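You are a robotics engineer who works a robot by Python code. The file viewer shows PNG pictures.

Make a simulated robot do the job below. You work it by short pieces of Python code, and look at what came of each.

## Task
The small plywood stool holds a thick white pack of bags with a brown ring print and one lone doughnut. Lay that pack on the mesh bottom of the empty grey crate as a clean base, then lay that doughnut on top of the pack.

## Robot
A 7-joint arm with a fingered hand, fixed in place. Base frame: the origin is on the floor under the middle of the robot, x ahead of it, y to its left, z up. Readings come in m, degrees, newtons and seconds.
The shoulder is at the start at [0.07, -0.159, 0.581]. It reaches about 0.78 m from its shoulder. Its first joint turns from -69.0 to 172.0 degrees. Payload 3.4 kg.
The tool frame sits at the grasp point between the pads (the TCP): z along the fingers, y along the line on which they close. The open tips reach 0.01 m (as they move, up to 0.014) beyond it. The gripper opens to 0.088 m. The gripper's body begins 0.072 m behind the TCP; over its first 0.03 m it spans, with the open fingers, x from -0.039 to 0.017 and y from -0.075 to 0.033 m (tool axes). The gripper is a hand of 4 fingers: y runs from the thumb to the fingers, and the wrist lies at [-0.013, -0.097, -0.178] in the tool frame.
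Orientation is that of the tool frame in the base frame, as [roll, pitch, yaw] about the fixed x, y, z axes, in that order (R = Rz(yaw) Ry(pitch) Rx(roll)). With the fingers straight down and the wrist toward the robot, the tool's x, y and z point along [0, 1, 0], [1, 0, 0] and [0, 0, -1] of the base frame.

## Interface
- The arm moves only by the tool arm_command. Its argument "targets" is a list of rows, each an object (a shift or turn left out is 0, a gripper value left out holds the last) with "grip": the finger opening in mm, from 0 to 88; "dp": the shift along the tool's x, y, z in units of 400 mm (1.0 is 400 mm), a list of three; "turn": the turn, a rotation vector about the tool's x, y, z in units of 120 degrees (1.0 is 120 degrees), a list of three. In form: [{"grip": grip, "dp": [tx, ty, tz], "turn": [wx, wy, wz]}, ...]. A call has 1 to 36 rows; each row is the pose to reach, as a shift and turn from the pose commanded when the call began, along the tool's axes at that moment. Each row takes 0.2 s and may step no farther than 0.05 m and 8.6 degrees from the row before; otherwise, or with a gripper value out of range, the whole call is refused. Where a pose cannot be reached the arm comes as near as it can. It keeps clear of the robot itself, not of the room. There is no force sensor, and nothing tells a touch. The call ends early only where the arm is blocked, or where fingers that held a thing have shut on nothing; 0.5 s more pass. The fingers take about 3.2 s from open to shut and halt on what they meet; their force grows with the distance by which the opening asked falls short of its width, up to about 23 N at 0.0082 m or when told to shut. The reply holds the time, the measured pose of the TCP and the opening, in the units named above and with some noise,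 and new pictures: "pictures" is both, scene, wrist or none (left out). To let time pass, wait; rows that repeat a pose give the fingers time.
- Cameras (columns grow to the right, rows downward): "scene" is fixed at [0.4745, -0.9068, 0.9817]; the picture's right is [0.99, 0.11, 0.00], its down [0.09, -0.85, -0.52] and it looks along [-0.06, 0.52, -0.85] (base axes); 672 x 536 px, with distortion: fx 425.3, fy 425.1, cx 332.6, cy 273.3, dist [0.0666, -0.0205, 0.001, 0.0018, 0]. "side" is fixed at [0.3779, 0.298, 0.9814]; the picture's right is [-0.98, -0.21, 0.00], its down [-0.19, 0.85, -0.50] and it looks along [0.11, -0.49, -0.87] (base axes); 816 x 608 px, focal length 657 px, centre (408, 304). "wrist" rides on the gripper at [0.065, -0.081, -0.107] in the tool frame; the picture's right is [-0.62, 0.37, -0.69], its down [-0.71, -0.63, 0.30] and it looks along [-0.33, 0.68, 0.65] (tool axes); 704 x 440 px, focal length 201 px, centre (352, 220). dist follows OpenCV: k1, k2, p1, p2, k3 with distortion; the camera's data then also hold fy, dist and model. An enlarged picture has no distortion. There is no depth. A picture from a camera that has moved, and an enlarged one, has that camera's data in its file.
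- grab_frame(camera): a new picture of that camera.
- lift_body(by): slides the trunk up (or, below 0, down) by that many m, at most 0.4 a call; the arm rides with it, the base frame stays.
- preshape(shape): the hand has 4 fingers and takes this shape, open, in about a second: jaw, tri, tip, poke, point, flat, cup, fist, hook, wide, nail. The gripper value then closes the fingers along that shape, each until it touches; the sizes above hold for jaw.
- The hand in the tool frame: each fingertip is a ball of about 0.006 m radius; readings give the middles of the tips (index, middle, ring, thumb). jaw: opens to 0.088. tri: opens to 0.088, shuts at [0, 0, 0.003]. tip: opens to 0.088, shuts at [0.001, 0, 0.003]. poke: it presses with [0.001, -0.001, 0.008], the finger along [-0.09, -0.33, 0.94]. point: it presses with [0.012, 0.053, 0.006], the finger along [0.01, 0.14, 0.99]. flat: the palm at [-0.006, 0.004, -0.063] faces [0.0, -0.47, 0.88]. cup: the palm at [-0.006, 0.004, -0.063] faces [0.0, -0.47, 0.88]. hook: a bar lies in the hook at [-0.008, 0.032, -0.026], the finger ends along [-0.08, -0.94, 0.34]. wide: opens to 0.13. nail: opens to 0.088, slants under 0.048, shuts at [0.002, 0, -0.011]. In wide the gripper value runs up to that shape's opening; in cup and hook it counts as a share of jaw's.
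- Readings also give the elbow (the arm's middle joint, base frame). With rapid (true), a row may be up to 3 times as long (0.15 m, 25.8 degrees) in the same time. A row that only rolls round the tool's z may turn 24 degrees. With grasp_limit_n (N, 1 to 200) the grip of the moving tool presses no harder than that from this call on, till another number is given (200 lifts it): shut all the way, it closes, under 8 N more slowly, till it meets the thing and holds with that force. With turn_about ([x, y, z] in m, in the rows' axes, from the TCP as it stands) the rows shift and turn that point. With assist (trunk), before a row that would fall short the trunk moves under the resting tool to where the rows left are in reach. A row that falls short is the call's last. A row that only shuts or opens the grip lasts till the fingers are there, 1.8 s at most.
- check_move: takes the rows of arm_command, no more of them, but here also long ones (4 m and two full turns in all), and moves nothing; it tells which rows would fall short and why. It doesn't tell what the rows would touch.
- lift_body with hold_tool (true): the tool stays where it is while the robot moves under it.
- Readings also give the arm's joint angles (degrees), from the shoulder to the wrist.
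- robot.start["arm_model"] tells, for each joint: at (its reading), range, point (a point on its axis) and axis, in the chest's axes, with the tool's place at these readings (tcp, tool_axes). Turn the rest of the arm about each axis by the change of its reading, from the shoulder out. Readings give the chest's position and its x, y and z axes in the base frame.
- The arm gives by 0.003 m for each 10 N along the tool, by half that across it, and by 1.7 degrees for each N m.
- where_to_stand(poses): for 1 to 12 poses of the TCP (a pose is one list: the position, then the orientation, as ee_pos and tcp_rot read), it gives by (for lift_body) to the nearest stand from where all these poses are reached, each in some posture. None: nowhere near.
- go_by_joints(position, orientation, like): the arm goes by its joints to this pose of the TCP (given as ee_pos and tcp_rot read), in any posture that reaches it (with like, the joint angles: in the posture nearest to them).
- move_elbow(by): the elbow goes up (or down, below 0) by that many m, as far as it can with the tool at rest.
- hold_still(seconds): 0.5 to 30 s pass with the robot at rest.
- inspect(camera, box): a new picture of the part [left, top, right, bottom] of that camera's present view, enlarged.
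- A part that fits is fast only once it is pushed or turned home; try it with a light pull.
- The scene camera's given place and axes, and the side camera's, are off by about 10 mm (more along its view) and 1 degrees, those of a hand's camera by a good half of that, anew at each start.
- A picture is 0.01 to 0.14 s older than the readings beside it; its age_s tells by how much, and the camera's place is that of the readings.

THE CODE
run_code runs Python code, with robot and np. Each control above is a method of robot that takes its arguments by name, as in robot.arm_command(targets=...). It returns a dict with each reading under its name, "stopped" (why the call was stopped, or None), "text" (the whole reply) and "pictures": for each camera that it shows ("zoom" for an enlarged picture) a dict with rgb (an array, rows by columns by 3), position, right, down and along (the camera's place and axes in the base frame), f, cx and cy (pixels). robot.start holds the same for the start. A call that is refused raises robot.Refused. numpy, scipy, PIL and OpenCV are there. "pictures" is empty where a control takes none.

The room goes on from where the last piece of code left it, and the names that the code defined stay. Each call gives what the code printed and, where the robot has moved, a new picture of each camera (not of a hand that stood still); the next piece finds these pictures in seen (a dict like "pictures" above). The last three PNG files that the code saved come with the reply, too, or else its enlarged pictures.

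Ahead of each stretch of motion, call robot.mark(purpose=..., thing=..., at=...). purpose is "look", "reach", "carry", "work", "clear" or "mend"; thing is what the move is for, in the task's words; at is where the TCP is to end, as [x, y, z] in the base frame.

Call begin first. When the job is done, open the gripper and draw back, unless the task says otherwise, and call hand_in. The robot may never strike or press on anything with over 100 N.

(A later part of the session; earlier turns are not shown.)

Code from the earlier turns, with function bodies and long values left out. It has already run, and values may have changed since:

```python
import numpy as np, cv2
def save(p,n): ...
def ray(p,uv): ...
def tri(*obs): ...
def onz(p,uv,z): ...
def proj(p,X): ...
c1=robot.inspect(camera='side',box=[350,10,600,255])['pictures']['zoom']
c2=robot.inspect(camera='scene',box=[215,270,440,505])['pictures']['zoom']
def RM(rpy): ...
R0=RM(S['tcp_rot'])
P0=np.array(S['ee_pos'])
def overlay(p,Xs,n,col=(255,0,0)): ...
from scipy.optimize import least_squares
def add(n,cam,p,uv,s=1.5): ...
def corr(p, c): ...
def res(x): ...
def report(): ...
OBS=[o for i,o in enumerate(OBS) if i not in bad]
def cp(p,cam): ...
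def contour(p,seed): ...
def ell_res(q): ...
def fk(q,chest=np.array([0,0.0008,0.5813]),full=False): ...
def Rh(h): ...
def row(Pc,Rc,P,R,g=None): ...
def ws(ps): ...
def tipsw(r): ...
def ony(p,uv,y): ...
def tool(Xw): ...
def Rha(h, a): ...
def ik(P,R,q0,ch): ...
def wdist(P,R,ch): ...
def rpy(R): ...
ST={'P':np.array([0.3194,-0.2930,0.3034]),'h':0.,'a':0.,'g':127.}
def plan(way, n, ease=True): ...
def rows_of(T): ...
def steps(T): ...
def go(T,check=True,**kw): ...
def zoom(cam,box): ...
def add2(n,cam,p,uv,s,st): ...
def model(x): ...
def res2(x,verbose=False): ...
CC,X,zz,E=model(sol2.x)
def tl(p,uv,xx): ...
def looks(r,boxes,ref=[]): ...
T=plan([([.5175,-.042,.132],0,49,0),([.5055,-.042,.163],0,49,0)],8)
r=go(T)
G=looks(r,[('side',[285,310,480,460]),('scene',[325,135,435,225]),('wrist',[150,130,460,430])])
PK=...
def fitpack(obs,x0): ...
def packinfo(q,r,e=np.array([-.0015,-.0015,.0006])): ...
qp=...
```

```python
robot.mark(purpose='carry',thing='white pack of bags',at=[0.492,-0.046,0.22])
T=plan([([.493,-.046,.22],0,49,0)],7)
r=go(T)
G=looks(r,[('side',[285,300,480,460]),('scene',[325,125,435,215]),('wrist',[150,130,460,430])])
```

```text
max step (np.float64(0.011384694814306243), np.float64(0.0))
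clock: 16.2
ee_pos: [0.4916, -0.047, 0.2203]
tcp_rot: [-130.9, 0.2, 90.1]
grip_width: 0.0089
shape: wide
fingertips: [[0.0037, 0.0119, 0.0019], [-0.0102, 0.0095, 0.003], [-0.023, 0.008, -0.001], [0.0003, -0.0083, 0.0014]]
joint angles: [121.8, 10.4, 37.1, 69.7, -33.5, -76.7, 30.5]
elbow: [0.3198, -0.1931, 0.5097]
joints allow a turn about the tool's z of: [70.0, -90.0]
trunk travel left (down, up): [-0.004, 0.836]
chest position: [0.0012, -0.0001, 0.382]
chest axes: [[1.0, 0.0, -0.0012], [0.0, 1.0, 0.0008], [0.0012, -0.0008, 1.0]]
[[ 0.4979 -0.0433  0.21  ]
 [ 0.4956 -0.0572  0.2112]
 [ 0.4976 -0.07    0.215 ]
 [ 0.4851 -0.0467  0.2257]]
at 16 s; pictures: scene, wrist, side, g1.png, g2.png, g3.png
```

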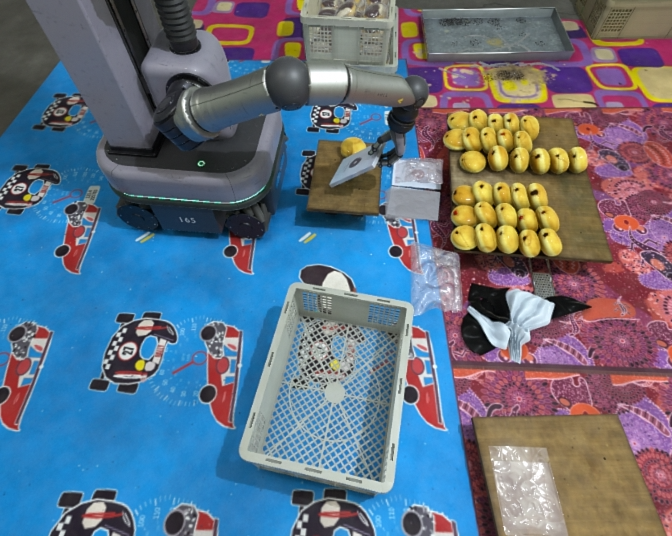

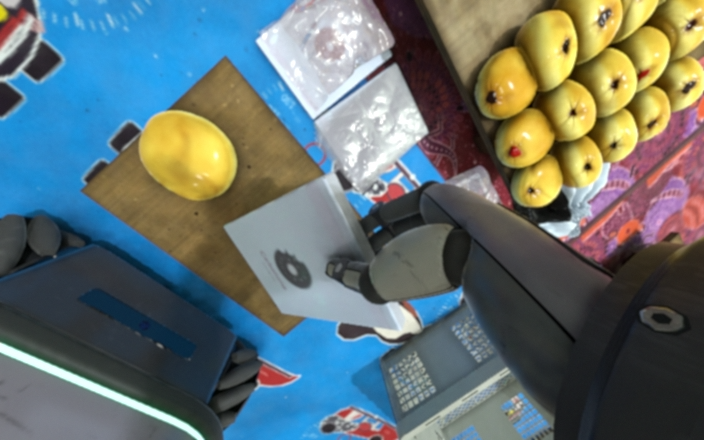

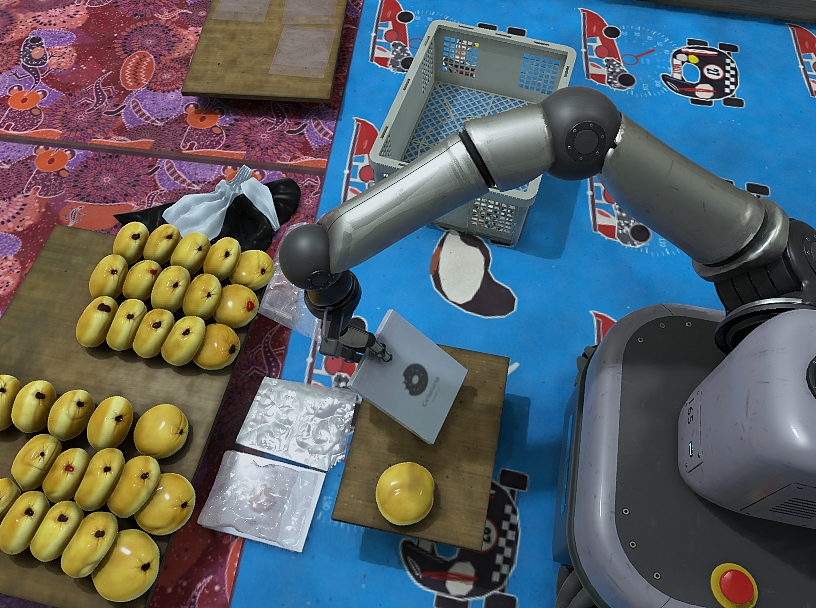

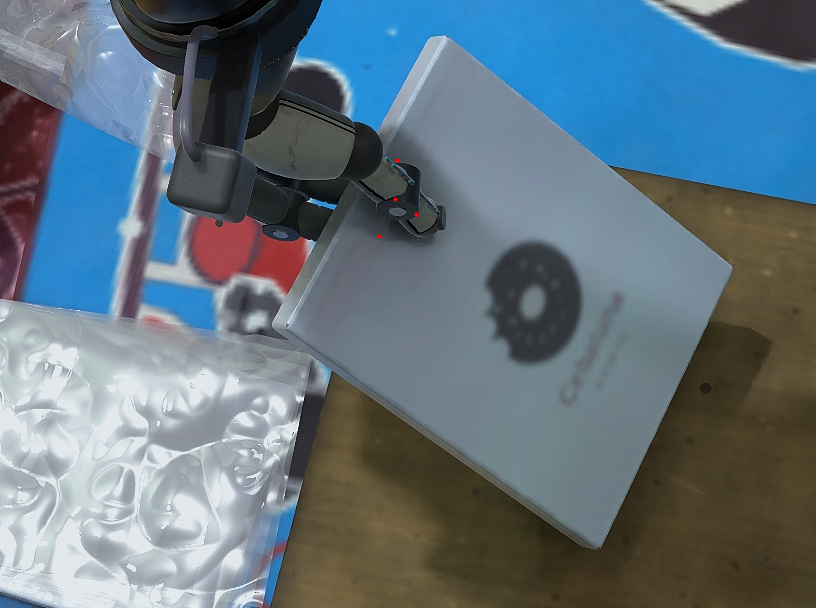

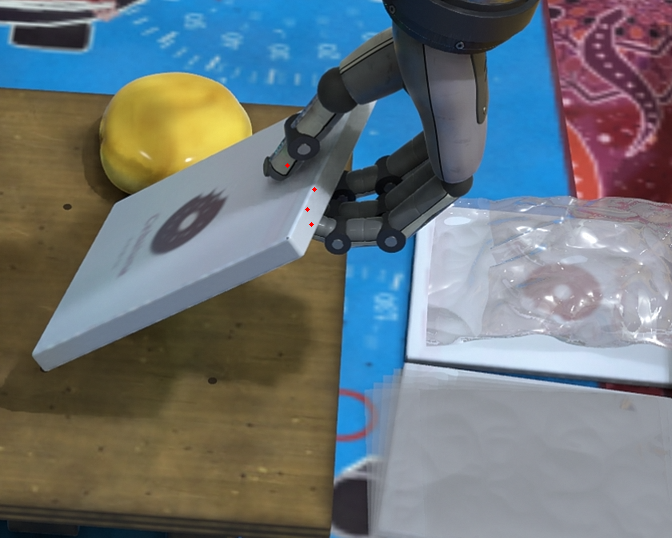

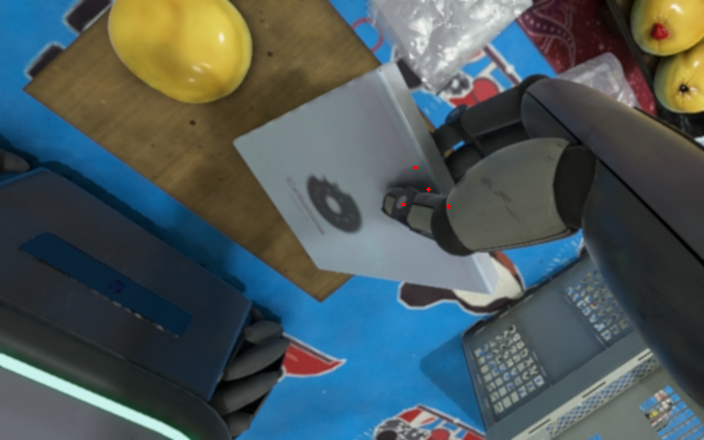

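```python
qp=fitpack([(G[0],{'A':(599,547),'B':(733,268),'C':(447,37),'D':(285,326),'ring':(533,302),'d':(273,326)},1),(G[1],{'A':(114,205),'B':(33,354),'b':(43,372),'C':(288,238),'c':(303,256),'ring':(189,220)},1)],qp)
pt,Rr=packinfo(qp,r)
C0=np.array([.4445,-.6076,0]);U=X['py2']-X['m2'];U[2]=0;U/=np.linalg.norm(U);V=np.array([U[1],-U[0],0]);print(U,V)
def uv_(P): d=np.array(P)-C0;return np.array([d@U,d@V,d[2]])
def W(u,v,z): return C0+u*U+v*V+np.array([0,0,z])
for p,c,uv in((c1,'side',(310,175)),(c2,'scene',(271,106)),(c2,'scene',(504,146))): print('floor corner',uv_(onz(cp(p,c),uv,.007)))
for p,c,uv in((c1,'side',(318,38)),(c1,'side',(640,105)),(c1,'side',(168,362)),(c2,'scene',(262,43)),(c2,'scene',(521,88)),(c2,'scene',(152,415)),(c2,'scene',(469,489))): print('rim inner corner',uv_(onz(cp(p,c),uv,.145)))
def packat(P,R): return {k:uv_(P+R@(pt+Rr@np.array(PK[k]))) for k in 'abcd'}
for h,a in((84,49),(92,49),(92,60),(92,70)):
    R=Rha(h,a);print(h,a,rpy(R@Rr),packat(W(.04,-.03,.1),R),[round(wdist(W(.05,-.03,z),R,.382),3) for z in(.3,.1,.03)])
```

```text
pack [  0.4507  -0.0432   0.1829  -6.9461 -41.7576  -9.8784] res 4.7
tips in pack [[ 0.0523  0.0074 -0.0087]
 [ 0.0531 -0.0067 -0.0096]
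 [ 0.0588 -0.0188 -0.011 ]
 [ 0.0537 -0.0005  0.0102]]
bottom corners {'a': array([0.4136, 0.0201, 0.1233]), 'b': array([ 0.3851, -0.0902,  0.1337]), 'c': array([ 0.4953, -0.1094,  0.2335]), 'd': array([0.5238, 0.0009, 0.2232])}
in tool [0.0055 0.0029 0.0547] [[-0.1316  0.964   0.2311]
 [-0.022   0.2302 -0.9729]
 [-0.9911 -0.1331 -0.0091]]
[0.1055 0.9944 0.    ] [ 0.9944 -0.1055  0.    ]
floor corner [-0.1779  0.1281  0.007 ]
floor corner [ 0.1749 -0.1284  0.007 ]
floor corner [0.1794 0.1292 0.007 ]
rim inner corner [-0.1749  0.1261  0.145 ]
rim inner corner [-0.1763 -0.128   0.145 ]
rim inner corner [0.1778 0.1271 0.145 ]
rim inner corner [ 0.1752 -0.127   0.145 ]
rim inner corner [0.1772 0.1287 0.145 ]
rim inner corner [-0.1769 -0.1262  0.145 ]
rim inner corner [-0.1777  0.1299  0.145 ]
84 49 [-6.658547823907136, -41.821093280516195, 73.83013166463348] {'a': array([-0.0363, -0.099 ,  0.0025]), 'b': array([-0.0649,  0.0113,  0.0124]), 'c': array([0.0451, 0.0309, 0.1124]), 'd': array([ 0.0738, -0.0794,  0.1026])} [np.float64(0.506), np.float64(0.503), np.float64(0.52)]
92 49 [-6.6585478239071225, -41.821093280516195, 81.83013166463347] {'a': array([-0.0451, -0.0877,  0.0025]), 'b': array([-0.0582,  0.0255,  0.0124]), 'c': array([0.0536, 0.0296, 0.1124]), 'd': array([ 0.0666, -0.0836,  0.1026])} [np.float64(0.498), np.float64(0.494), np.float64(0.512)]
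92 60 [-8.910412091580396, -30.970265311350502, 83.17241794286045] {'a': array([-0.0622, -0.0853,  0.0189]), 'b': array([-0.0728,  0.0276,  0.0341]), 'c': array([0.0558, 0.0293, 0.1113]), 'd': array([ 0.0665, -0.0836,  0.0961])} [np.float64(0.471), np.float64(0.475), np.float64(0.496)]
92 70 [-10.54695992193267, -21.078523848725798, 83.8931825466599] {'a': array([-0.0747, -0.0835,  0.0363]), 'b': array([-0.0823,  0.0289,  0.0559]), 'c': array([0.0576, 0.0291, 0.1098]), 'd': array([ 0.0653, -0.0834,  0.0903])} [np.float64(0.449), np.float64(0.463), np.float64(0.487)]
at 16 s; pictures: none, as the robot has not moved
```

```python
T=plan([([.478,-.19,.288],26,49,0),([.45,-.42,.305],70,49,0),(W(.04,-.02,.255),89,49,0),(W(.015,-.02,.122),91.5,49,0)],32)
for k in T[10::2]:
    R=Rha(k[3],k[4]);c=np.array(list(packat(k[:3],R).values()));print(uv_(k[:3]),'u',c[:,0].min().round(3),c[:,0].max().round(3),'v',c[:,1].min().round(3),c[:,1].max().round(3),'z',c[:,2].min().round(3),round(wdist(k[:3],R,.382),3))
ok=True
for k in T:
    for c in packat(k[:3],Rha(k[3],k[4])).values():
        if c[2]<.18 and c[0]<.25 and (abs(c[0])>.15 or abs(c[1])>.11): ok=False
print('clear',ok)
if ok:
    robot.mark(purpose='carry',thing='white pack of bags',at=list(map(float,W(.045,-.02,.042))))
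    r=go(T)
    G=looks(r,[('side',[370,40,570,220]),('scene',[255,285,415,440]),('wrist',[150,100,460,430])])
```

```text
[ 0.3875 -0.0109  0.292 ] u 0.29 0.447 v -0.114 0.031 z 0.195 0.483
[ 0.3376 -0.0114  0.2975] u 0.232 0.396 v -0.114 0.037 z 0.2 0.478
[ 0.2848 -0.0122  0.3018] u 0.174 0.339 v -0.111 0.042 z 0.204 0.474
[ 0.2304 -0.0133  0.3044] u 0.118 0.28 v -0.105 0.045 z 0.207 0.473
[ 0.1751 -0.0147  0.3046] u 0.064 0.219 v -0.098 0.046 z 0.207 0.477
[ 0.111  -0.0172  0.2926] u 0.004 0.148 v -0.091 0.044 z 0.195 0.488
[ 0.0583 -0.0195  0.271 ] u -0.044 0.09 v -0.084 0.041 z 0.173 0.501
[ 0.0351 -0.02    0.2459] u -0.065 0.064 v -0.081 0.04 z 0.148 0.508
[ 0.0237 -0.02    0.2084] u -0.076 0.052 v -0.08 0.04 z 0.111 0.511
[ 0.0174 -0.02    0.1681] u -0.081 0.045 v -0.079 0.04 z 0.071 0.515
[ 0.0152 -0.02    0.1346] u -0.083 0.042 v -0.078 0.04 z 0.037 0.519
clear True
max step (np.float64(0.03335873144471191), np.float64(5.334018628531318))
clock: 19.8
ee_pos: [0.4592, -0.3213, 0.3021]
tcp_rot: [-131.1, -0.1, 142.4]
grip_width: 0.0001
shape: wide
fingertips: [[0.0059, 0.005, 0.0041], [-0.0088, 0.0033, 0.0031], [-0.0233, 0.0031, -0.0002], [0.0, -0.004, 0.0039]]
joint angles: [140.7, 41.4, 30.1, 81.6, -57.9, -88.1, -35.2]
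elbow: [0.2264, -0.3313, 0.5361]
joints allow a turn about the tool's z of: [200.0, -50.0]
trunk travel left (down, up): [-0.003, 0.837]
chest position: [0.0005, -0.0012, 0.3801]
chest axes: [[1.0, 0.0001, -0.0006], [-0.0001, 1.0, 0.0014], [0.0006, -0.0014, 1.0]]
stopped in row 16: the held thing left the tool; the commanded pose is now the measured one
[[ 0.4546 -0.3175  0.2956]
 [ 0.4661 -0.3268  0.2976]
 [ 0.479  -0.3338  0.2999]
 [ 0.4558 -0.3257  0.3026]]
at 20 s; pictures: scene, wrist, side, g1.png, g2.png, g3.png
```

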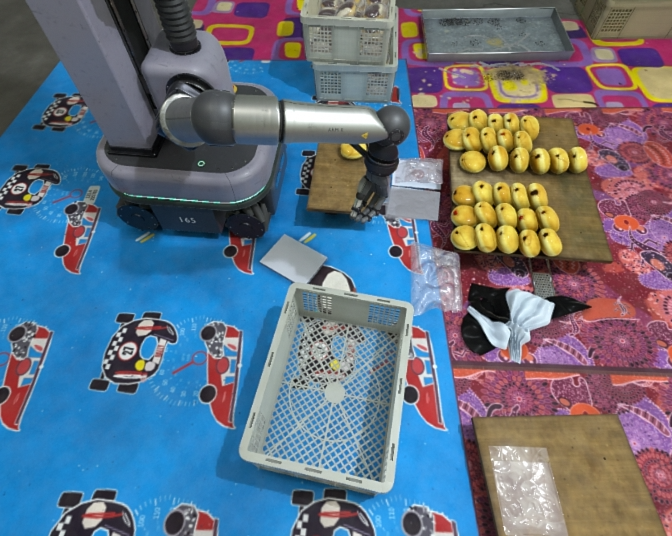

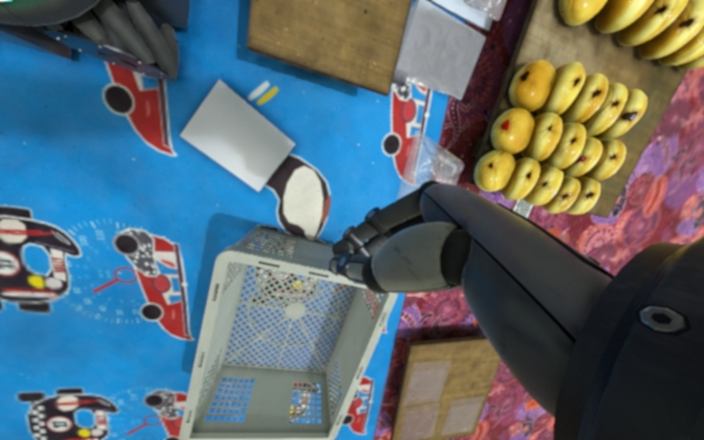

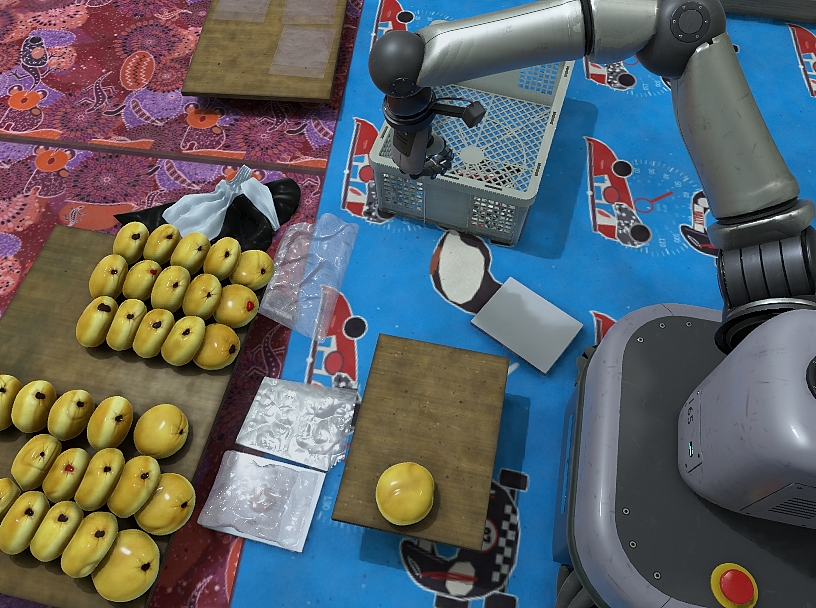

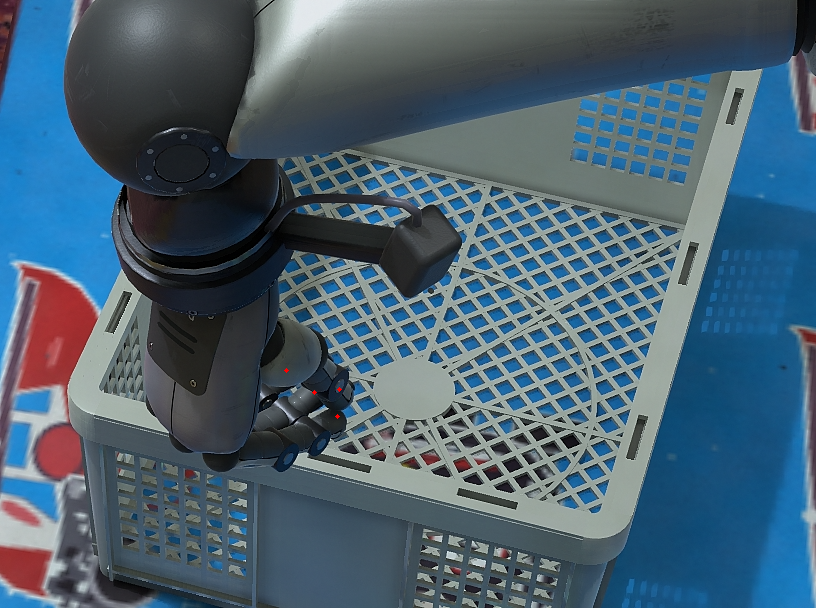

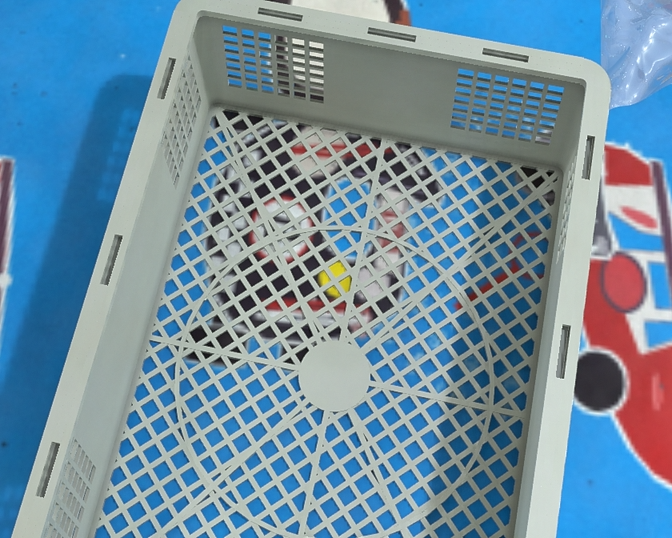

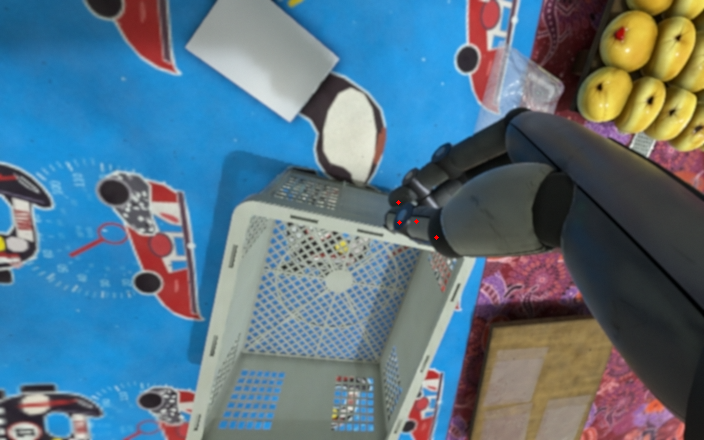

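```python
def sync(r):
    ST['P']=np.array(r['ee_pos']);ST['R']=RM(r['tcp_rot']);ST['h']=r['tcp_rot'][2]-90;ST['a']=r['tcp_rot'][0]%360-180
sync(r);print(ST)
G=looks(r,[('side',[450,250,620,390]),('scene',[225,195,345,300]),('wrist',[140,30,340,210])],[X[n] for n in('s_n-','s_f-','py3','py2')])
```

```text
{'P': array([ 0.4592, -0.3213,  0.3021]), 'h': 52.400000000000006, 'a': 48.900000000000006, 'g': np.float64(0.0), 'R': array([[-0.7923,  0.4001, -0.4607],
       [ 0.6101,  0.5216, -0.5963],
       [ 0.0017, -0.7536, -0.6574]])}
[[ 0.4546 -0.3175  0.2956]
 [ 0.4661 -0.3268  0.2976]
 [ 0.479  -0.3338  0.2999]
 [ 0.4558 -0.3257  0.3026]]
at 20 s; pictures: g1.png, g2.png, g3.png
```

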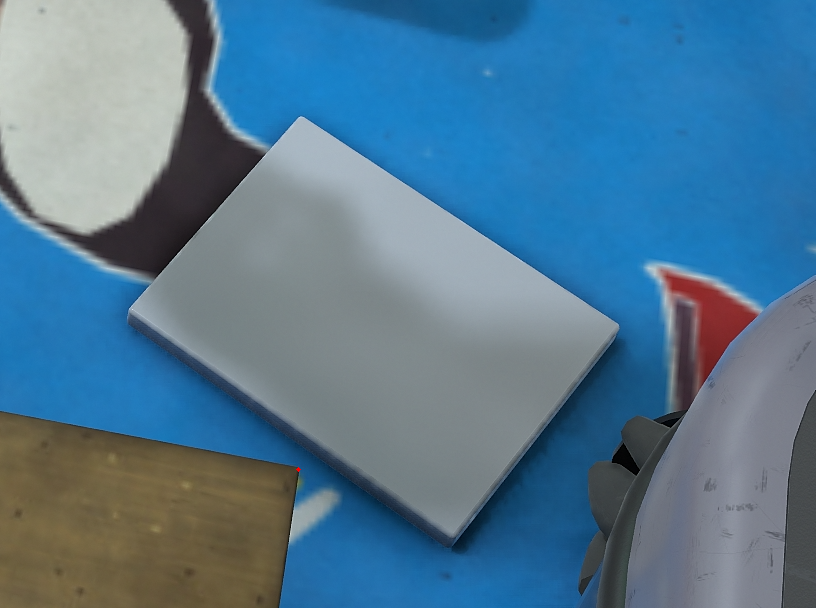

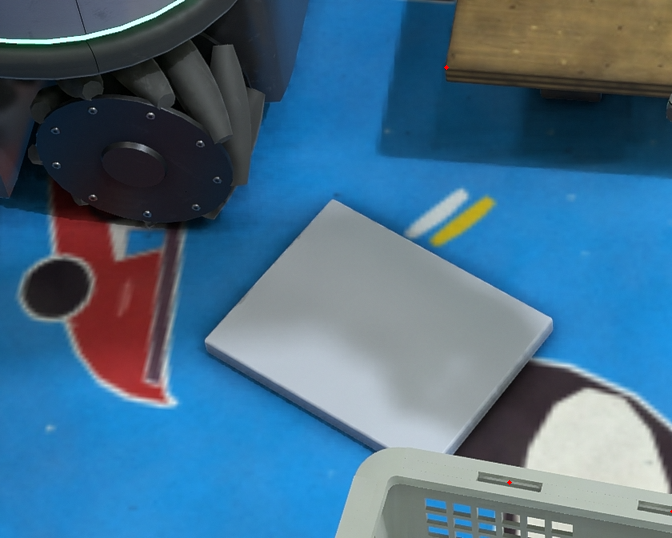

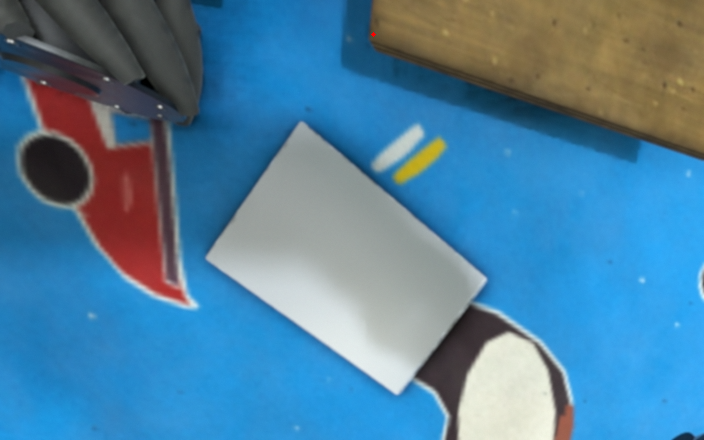

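```python
qp=fitpack([(G[0],{'A':(452,538),'B':(620,326),'C':(301,115),'D':(128,310)},1),(G[1],{'A':(334,198),'B':(205,341),'D':(554,320)},1),(G[2],{'A':(301,121),'B':(206,258),'C':(397,395),'D':(488,279)},.5)],[.28,-.25,.008,0,0,-22])
print(tri((G[0],(452,538)),(G[1],(334,198)),(G[2],(301,121))),tri((G[0],(620,326)),(G[1],(205,341)),(G[2],(206,258))),tri((G[0],(128,310)),(G[1],(554,320)),(G[2],(488,279))))
for p,c in ((G[0],[(452,538),(620,326),(301,115),(128,310)]),(G[2],[(301,121),(206,258),(397,395),(488,279)])):
    c=[onz(p,u,.0135) for u in c];print(np.mean(c,0),[round(np.linalg.norm(c[i]-c[i-1]),4) for i in range(4)])
# thumb slant in jaw from the first pictures
hA=[o[2] for o in OBS if o[0]=='thumb']
print('jaw thumb IP',R0.T@(ony(cp(hA[0],'side'),(557,488),P0[1]+.008)-P0),R0.T@(ony(cp(hA[1],'scene'),(270,358),P0[1]-.007)-P0))
q=np.array(r['joint angles'])
for hh in (qp[5]-90,qp[5]+90):
    q=np.array(r['joint angles'])
    for t in np.linspace(.2,1,5):
        P=ST['P']*(1-t)+t*np.array([qp[0],qp[1],.15]);q,e=ik(P,Rha(ST['h']*(1-t)+t*hh,49*(1-t)),q,.381);print(q.round(),round(e,2))
    q,e=ik(np.array([qp[0],qp[1],.004]),Rha(hh,0),q,.381);print('low',q.round(),round(e,2),fk(q,np.array([0,0,.381]),True)[2][3:6])
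    print(ws([[qp[0],qp[1],.003]+rpy(Rha(hh,0))]))
```

```text
pack [  0.2948  -0.2528   0.0062  -0.3357   0.0439 -27.852 ] res 2.2
(array([ 0.2552, -0.1679,  0.0128]), [0.0012, 0.0013, 0.0022]) (array([ 0.2016, -0.2698,  0.0124]), [0.001, 0.0008, 0.0016]) (array([ 0.3878, -0.2376,  0.0118]), [0.0008, 0.0009, 0.0014])
[ 0.2948 -0.2519  0.0135] [np.float64(0.1492), np.float64(0.1151), np.float64(0.1496), np.float64(0.1152)]
[ 0.2943 -0.2553  0.0135] [np.float64(0.1499), np.float64(0.1143), np.float64(0.1489), np.float64(0.1153)]
jaw thumb IP [ 0.0081 -0.0447 -0.0147] [-0.0069 -0.0426 -0.0169]
[150.  51.  21.  94. -57. -78.  -2.] 0.01
[170.  47.  -3. 114. -58. -56.  35.] 0.03
[170.  18. -17. 132. -56. -27.  76.] 0.01
[158. -12. -15. 141. -37. -15. 110.] 0.01
[147. -22.  -9. 137. -17. -31. 134.] 0.01
low [112. -23. -13. 122. -24. -16. 154.] 0.01 [array([ 0.3208, -0.0548,  0.455 ]), array([ 0.3421, -0.0849,  0.3644]), array([ 0.329 , -0.1621,  0.1818])]
by: 0.0
[149.  54.  28.  98. -62. -80. -31.] 0.0
[157.  69.  24. 111. -68. -76. -28.] 0.01
[158.  94.  30. 122. -81. -83. -27.] 0.01
[150. 114.  39. 130. -86. -86. -34.] 0.01
[142. 131.  44. 135. -87. -85. -45.] 0.0
low [ 142.  138.   22.  120. -102.  -70.  -63.] 0.0 [array([-0.0318, -0.3531,  0.2063]), array([ 0.0629, -0.3645,  0.185 ]), array([ 0.2607, -0.3452,  0.1818])]
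by: 0.0
at 20 s; pictures: scene, wrist, side
```

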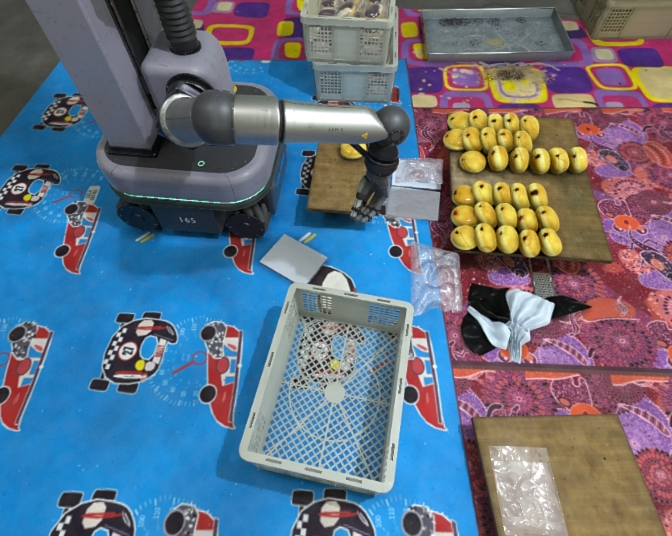

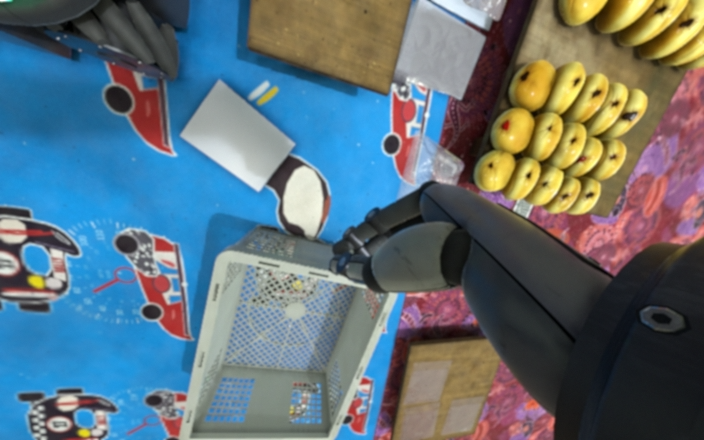

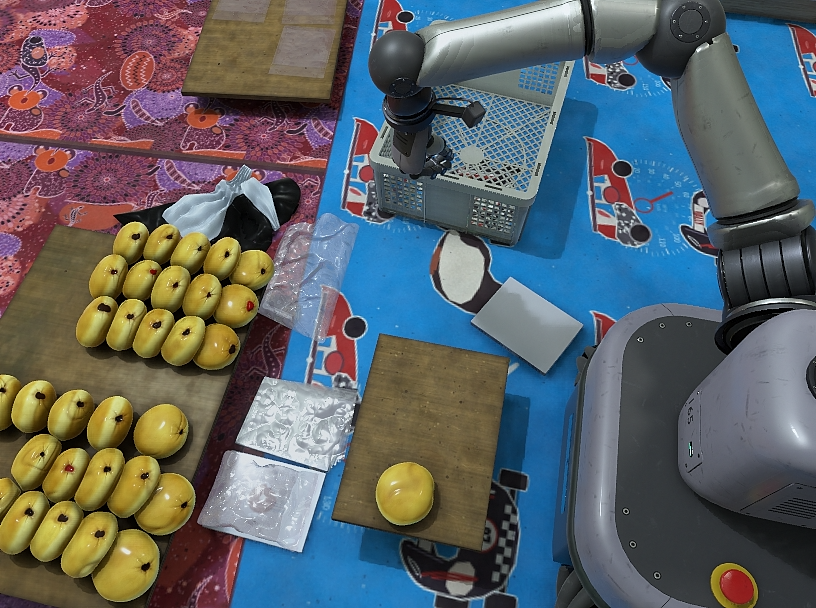

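```python
def rows_of(T,keep=False):
    Rc=Rha(ST['h'],ST['a']);return [row(ST['P'],Rc,k[:3],Rha(k[3],k[4]),None if keep else k[5]) for k in T]
def go(T,keep=False,check=True,**kw):
    rows=rows_of(T,keep);print('max step',steps(T))
    if check:
        c=robot.check_move(targets=rows)['text']
        if 'would fall short: row' in c: print(c);raise RuntimeError('short')
    r=robot.arm_command(targets=rows,**kw)
    k=T[-1];ST.update(P=k[:3].copy(),h=k[3],a=k[4],g=k[5]);print(r['text'])
    if r['stopped']: sync(r)
    return r
hW=qp[5]+90
PW=qp[:3]+.003*Rha(hW,0)[:,0]
robot.mark(purpose='mend',thing='white pack of bags',at=[float(PW[0]),float(PW[1]),0.003])
T=plan([([.33,-.262,.15],60,12,110),([PW[0],PW[1],.03],hW,0,130)],20)
try:
    r=go(T)
except robot.Refused as e: print('refused',e)
G=looks(r,[('side',[440,220,640,400]),('scene',[225,195,345,300]),('wrist',[180,100,480,440])])
```

```text
max step (np.float64(0.02199748917575847), np.float64(3.686338910221017))
clock: 24.4
ee_pos: [0.2916, -0.25, 0.03]
tcp_rot: [179.9, -0.1, 152.0]
grip_width: 0.1291
shape: wide
fingertips: [[0.006, 0.0697, -0.0117], [-0.0086, 0.0704, -0.0106], [-0.0239, 0.0704, -0.0128], [0.0002, -0.0711, -0.0127]]
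joint angles: [136.0, 131.5, 26.5, 125.5, -96.9, -66.0, -57.9]
elbow: [-0.035, -0.3787, 0.2355]
joints allow a turn about the tool's z of: [40.0, -60.0]
trunk travel left (down, up): [-0.003, 0.837]
chest position: [0.0001, -0.0013, 0.3798]
chest axes: [[1.0, 0.0, 0.0004], [0.0, 1.0, 0.0016], [-0.0004, -0.0016, 1.0]]
[[ 0.319  -0.1857  0.0418]
 [ 0.3323 -0.1919  0.0407]
 [ 0.3458 -0.1991  0.0429]
 [ 0.2581 -0.3127  0.0426]]
at 24 s; pictures: scene, wrist, side, g1.png, g2.png, g3.png
```

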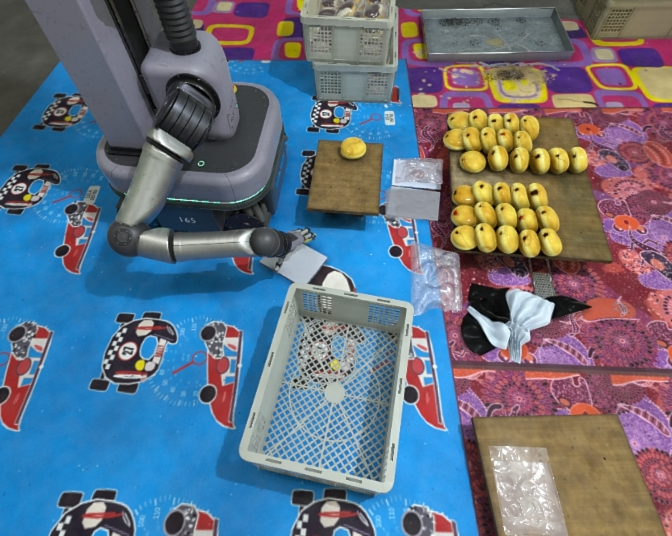

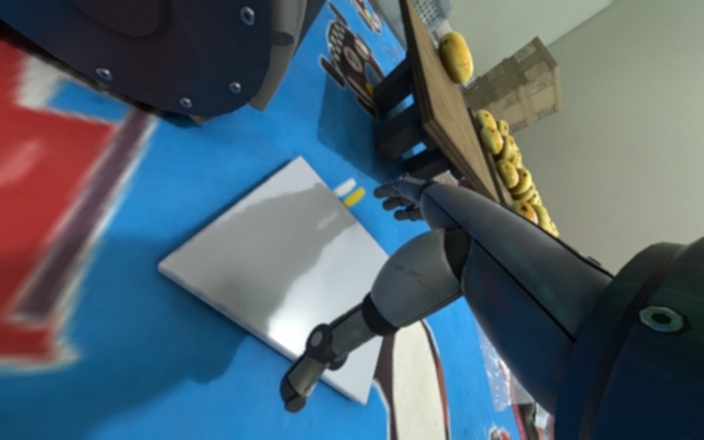

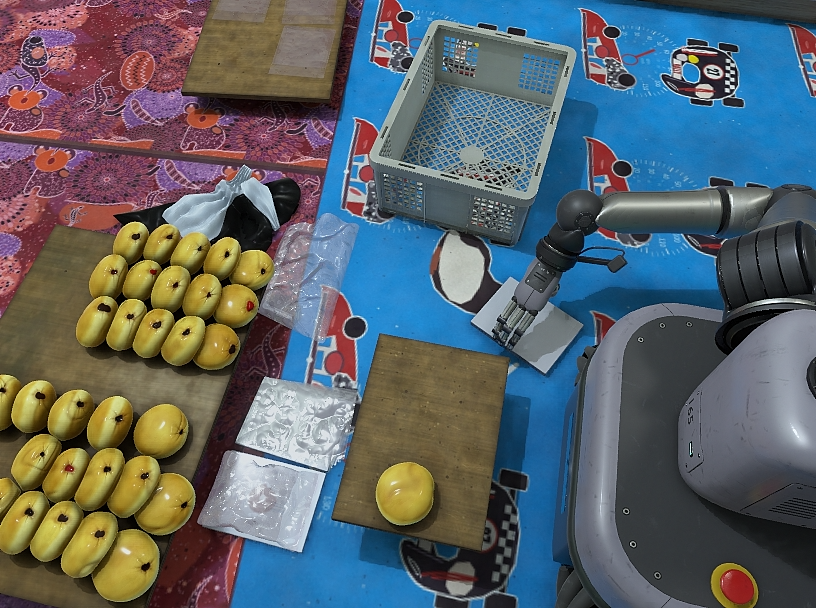

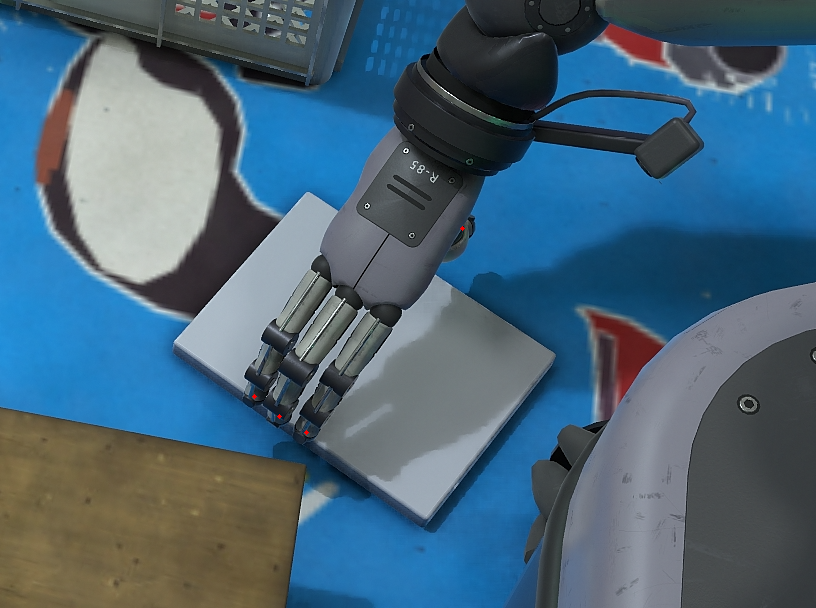

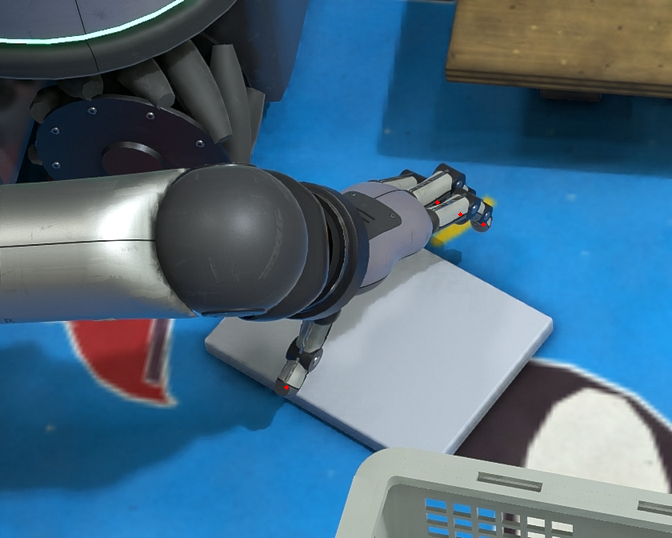

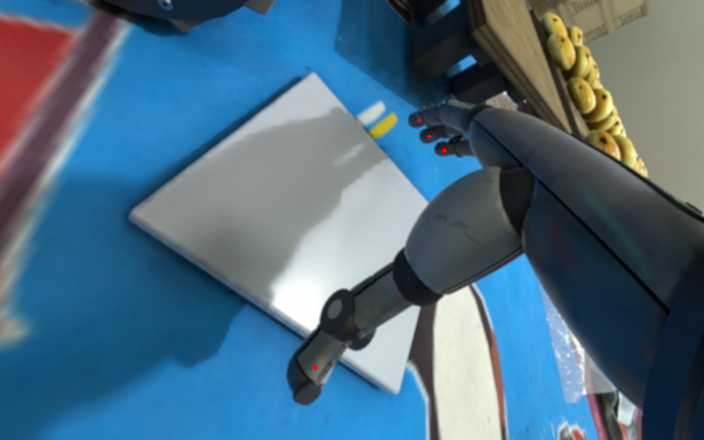

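```python
def fitflat(obs,x0):
    def f(q):
        Rm=RM([0,0,q[3]]);return np.concatenate([(proj(p,q[:3]+Rm@np.array(PK[n]))-np.array(uv))*w for p,d,w in obs for n,uv in d.items()])
    s=least_squares(f,x0);print('pack',s.x,'res',np.abs(s.fun).max().round(1));return np.r_[s.x[:3],0,0,s.x[3]]
qw=fitflat([(G[2],{'A':(313,71),'B':(128,214),'C':(399,392)},1)],[*qp[:3],qp[5]])
packinfo(qw,r,np.zeros(3));packinfo(qp,r,np.zeros(3));
```

```text
pack [  0.2908  -0.2533   0.0062 -27.1417] res 0.9
tips in pack [[-0.0057  0.073   0.0356]
 [ 0.0089  0.0735  0.0345]
 [ 0.0242  0.0733  0.0367]
 [-0.002  -0.0679  0.0364]]
bottom corners {'a': array([ 0.2502, -0.1681,  0.0002]), 'b': array([ 0.198 , -0.2699,  0.0002]), 'c': array([ 0.3315, -0.3384,  0.0002]), 'd': array([ 0.3837, -0.2366,  0.0002])}
in tool [-0.0009 -0.0033  0.0238] [[-0.9999  0.015   0.0017]
 [ 0.015   0.9999  0.0017]
 [-0.0017  0.0018 -1.    ]]
tips in pack [[-0.0099  0.0704  0.0361]
 [ 0.0047  0.0711  0.0349]
 [ 0.02    0.0711  0.0371]
 [-0.0045 -0.0704  0.036 ]]
bottom corners {'a': array([ 0.2551, -0.1672, -0.0001]), 'b': array([ 0.2017, -0.2683,  0.0006]), 'c': array([ 0.3343, -0.3384,  0.0005]), 'd': array([ 0.3878, -0.2372, -0.0002])}
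in tool [-0.0041 -0.001   0.0238] [[-1.      0.0026  0.001 ]
 [ 0.0026  1.      0.0076]
 [-0.001   0.0076 -1.    ]]
at 24 s; pictures: none, as the robot has not moved
```

```python
robot.mark(purpose='mend',thing='white pack of bags',at=[0.2905,-0.2515,0.001])
T=plan([([.2905,-.2515,.001],hW,0,130)],5)
T=np.vstack([T,np.r_[T[-1,:5],0]])
r=go(T,grasp_limit_n=12)
G=looks(r,[('side',[440,220,640,400]),('scene',[245,215,335,290]),('wrist',[130,100,480,440])])
```

```text
max step (np.float64(0.007867080829264378), np.float64(2.9601747996665405e-16))
clock: 27.2
ee_pos: [0.2901, -0.2517, 0.0026]
tcp_rot: [-179.9, -0.1, 152.0]
grip_width: 0.1157
shape: wide
fingertips: [[0.0049, 0.0612, -0.0061], [-0.0088, 0.0614, -0.004], [-0.0229, 0.0608, -0.0066], [0.0007, -0.0652, -0.0079]]
joint angles: [137.5, 132.3, 21.6, 121.7, -98.8, -63.2, -61.1]
elbow: [-0.0332, -0.3748, 0.2323]
joints allow a turn about the tool's z of: [40.0, -60.0]
trunk travel left (down, up): [-0.003, 0.837]
chest position: [0.0001, -0.0013, 0.3801]
chest axes: [[1.0, 0.0, 0.0006], [0.0, 1.0, 0.0014], [-0.0006, -0.0014, 1.0]]
[[ 0.3145 -0.1954  0.0086]
 [ 0.3267 -0.2016  0.0065]
 [ 0.3389 -0.2088  0.0091]
 [ 0.2589 -0.3089  0.0106]]
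at 27 s; pictures: scene, wrist, side, g1.png, g2.png, g3.png
```

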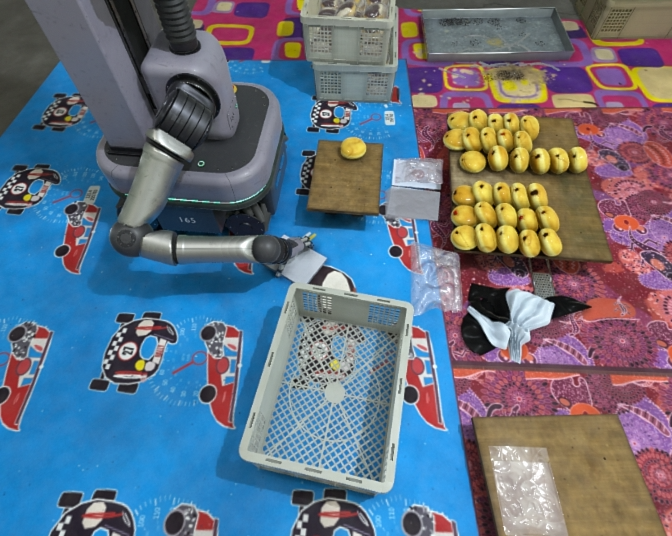

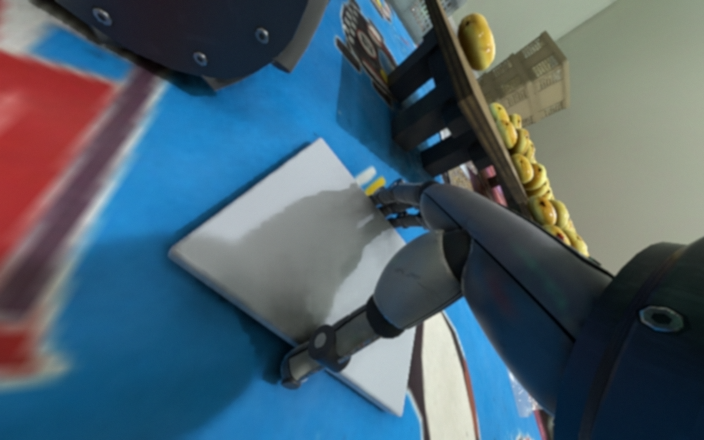

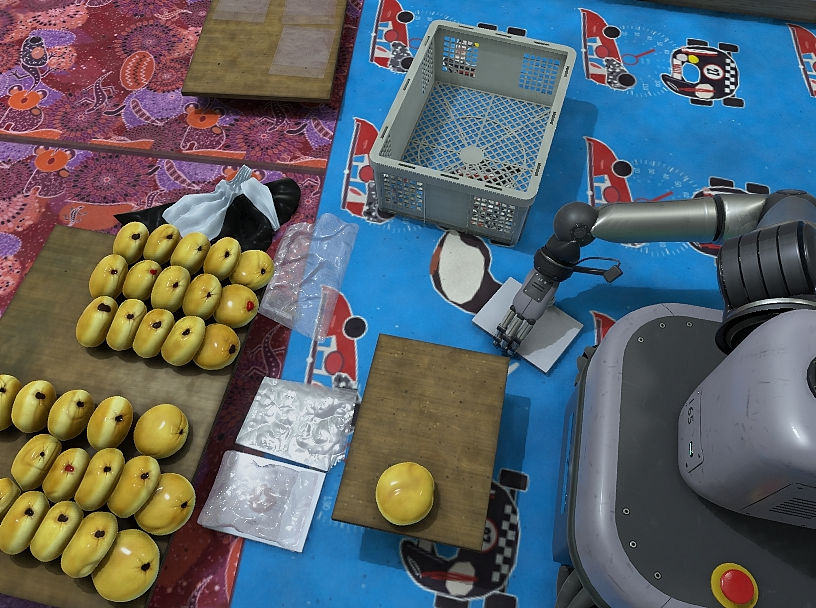

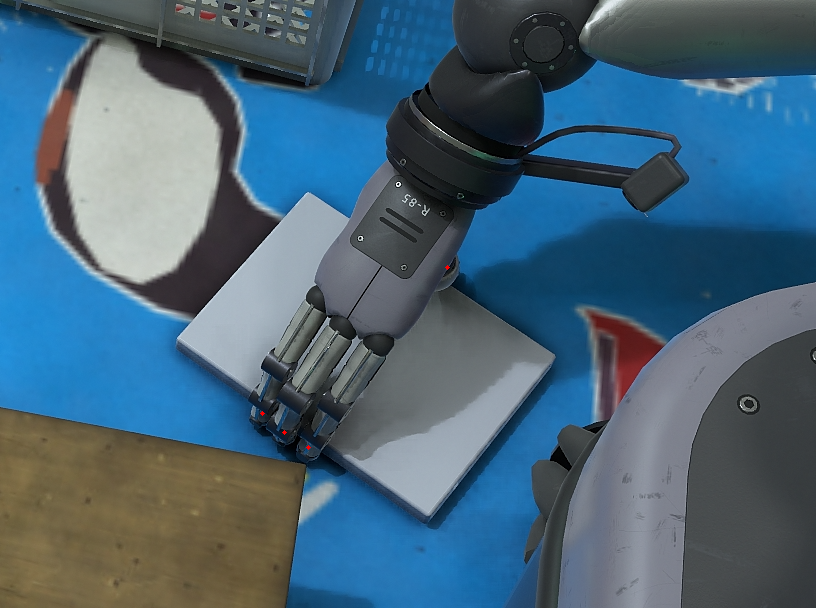

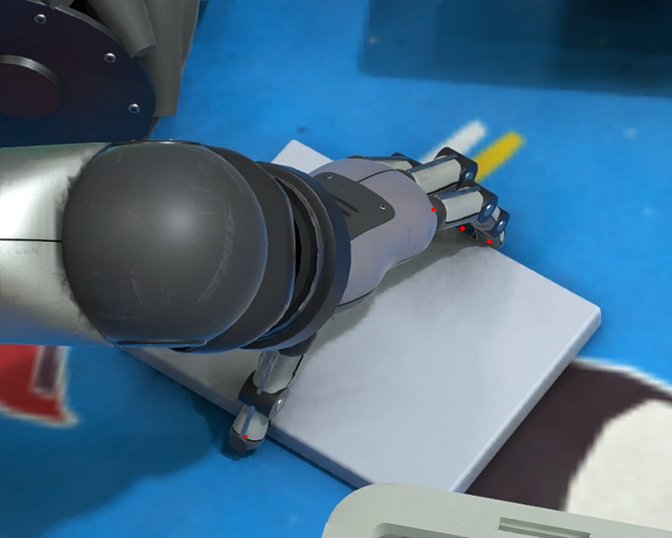

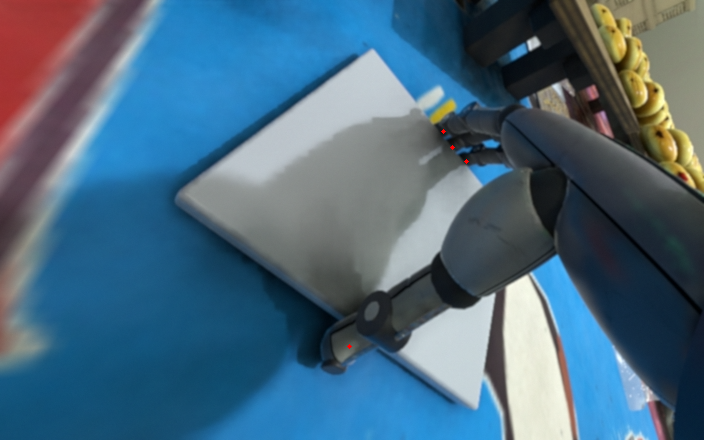

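```python
Gprev=G
qw=fitpack([(G[2],{'A':(372,48),'B':(176,195),'C':(479,408)},1)],qw);packinfo(qw,r,np.zeros(3))
robot.mark(purpose='mend',thing='white pack of bags',at=[0.2905,-0.2515,0.017])
T=plan([([.2905,-.2515,.017],hW,0,0)],4)
r=go(T,keep=True)
G=looks(r,[('side',[440,220,640,400]),('scene',[245,215,335,290]),('wrist',[130,100,480,440])])
```

```text
pack [  0.2915  -0.253    0.0052   1.9113  -2.9107 -27.9113] res 0.4
tips in pack [[-0.0064  0.0618  0.0017]
 [ 0.0071  0.0618 -0.0011]
 [ 0.0213  0.0613  0.0007]
 [-0.0023 -0.0645  0.0077]]
bottom corners {'a': array([ 0.2524, -0.1673, -0.0027]), 'b': array([ 0.199 , -0.2684, -0.0065]), 'c': array([ 0.3314, -0.3386,  0.0011]), 'd': array([ 0.3847, -0.2374,  0.0049])}
in tool [-0.0018 -0.0005 -0.0026] [[-0.9986  0.0033  0.0524]
 [ 0.0015  0.9994 -0.0352]
 [-0.0525 -0.035  -0.998 ]]
max step (np.float64(0.005076955262170047), np.float64(0.0))
clock: 28.6
ee_pos: [0.2907, -0.2505, 0.0169]
tcp_rot: [179.9, -0.1, 152.0]
grip_width: 0.101
shape: wide
fingertips: [[0.0044, 0.0512, -0.0005], [-0.0091, 0.0543, -0.0002], [-0.0232, 0.0571, -0.0037], [-0.0007, -0.0524, -0.0013]]
joint angles: [136.8, 132.2, 24.4, 123.9, -97.8, -65.1, -59.4]
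elbow: [-0.0343, -0.3702, 0.2312]
joints allow a turn about the tool's z of: [40.0, -60.0]
trunk travel left (down, up): [-0.002, 0.838]
chest position: [0.0006, -0.0009, 0.3799]
chest axes: [[1.0, 0.0, 0.0005], [0.0, 1.0, 0.0015], [-0.0005, -0.0015, 1.0]]
stopped in row 4: the held thing left the tool; the commanded pose is now the measured one
[[ 0.3109 -0.2032  0.0175]
 [ 0.3242 -0.2068  0.0172]
 [ 0.338  -0.211   0.0207]
 [ 0.2667 -0.2971  0.0181]]
at 29 s; pictures: scene, wrist, side, g1.png, g2.png, g3.png
```

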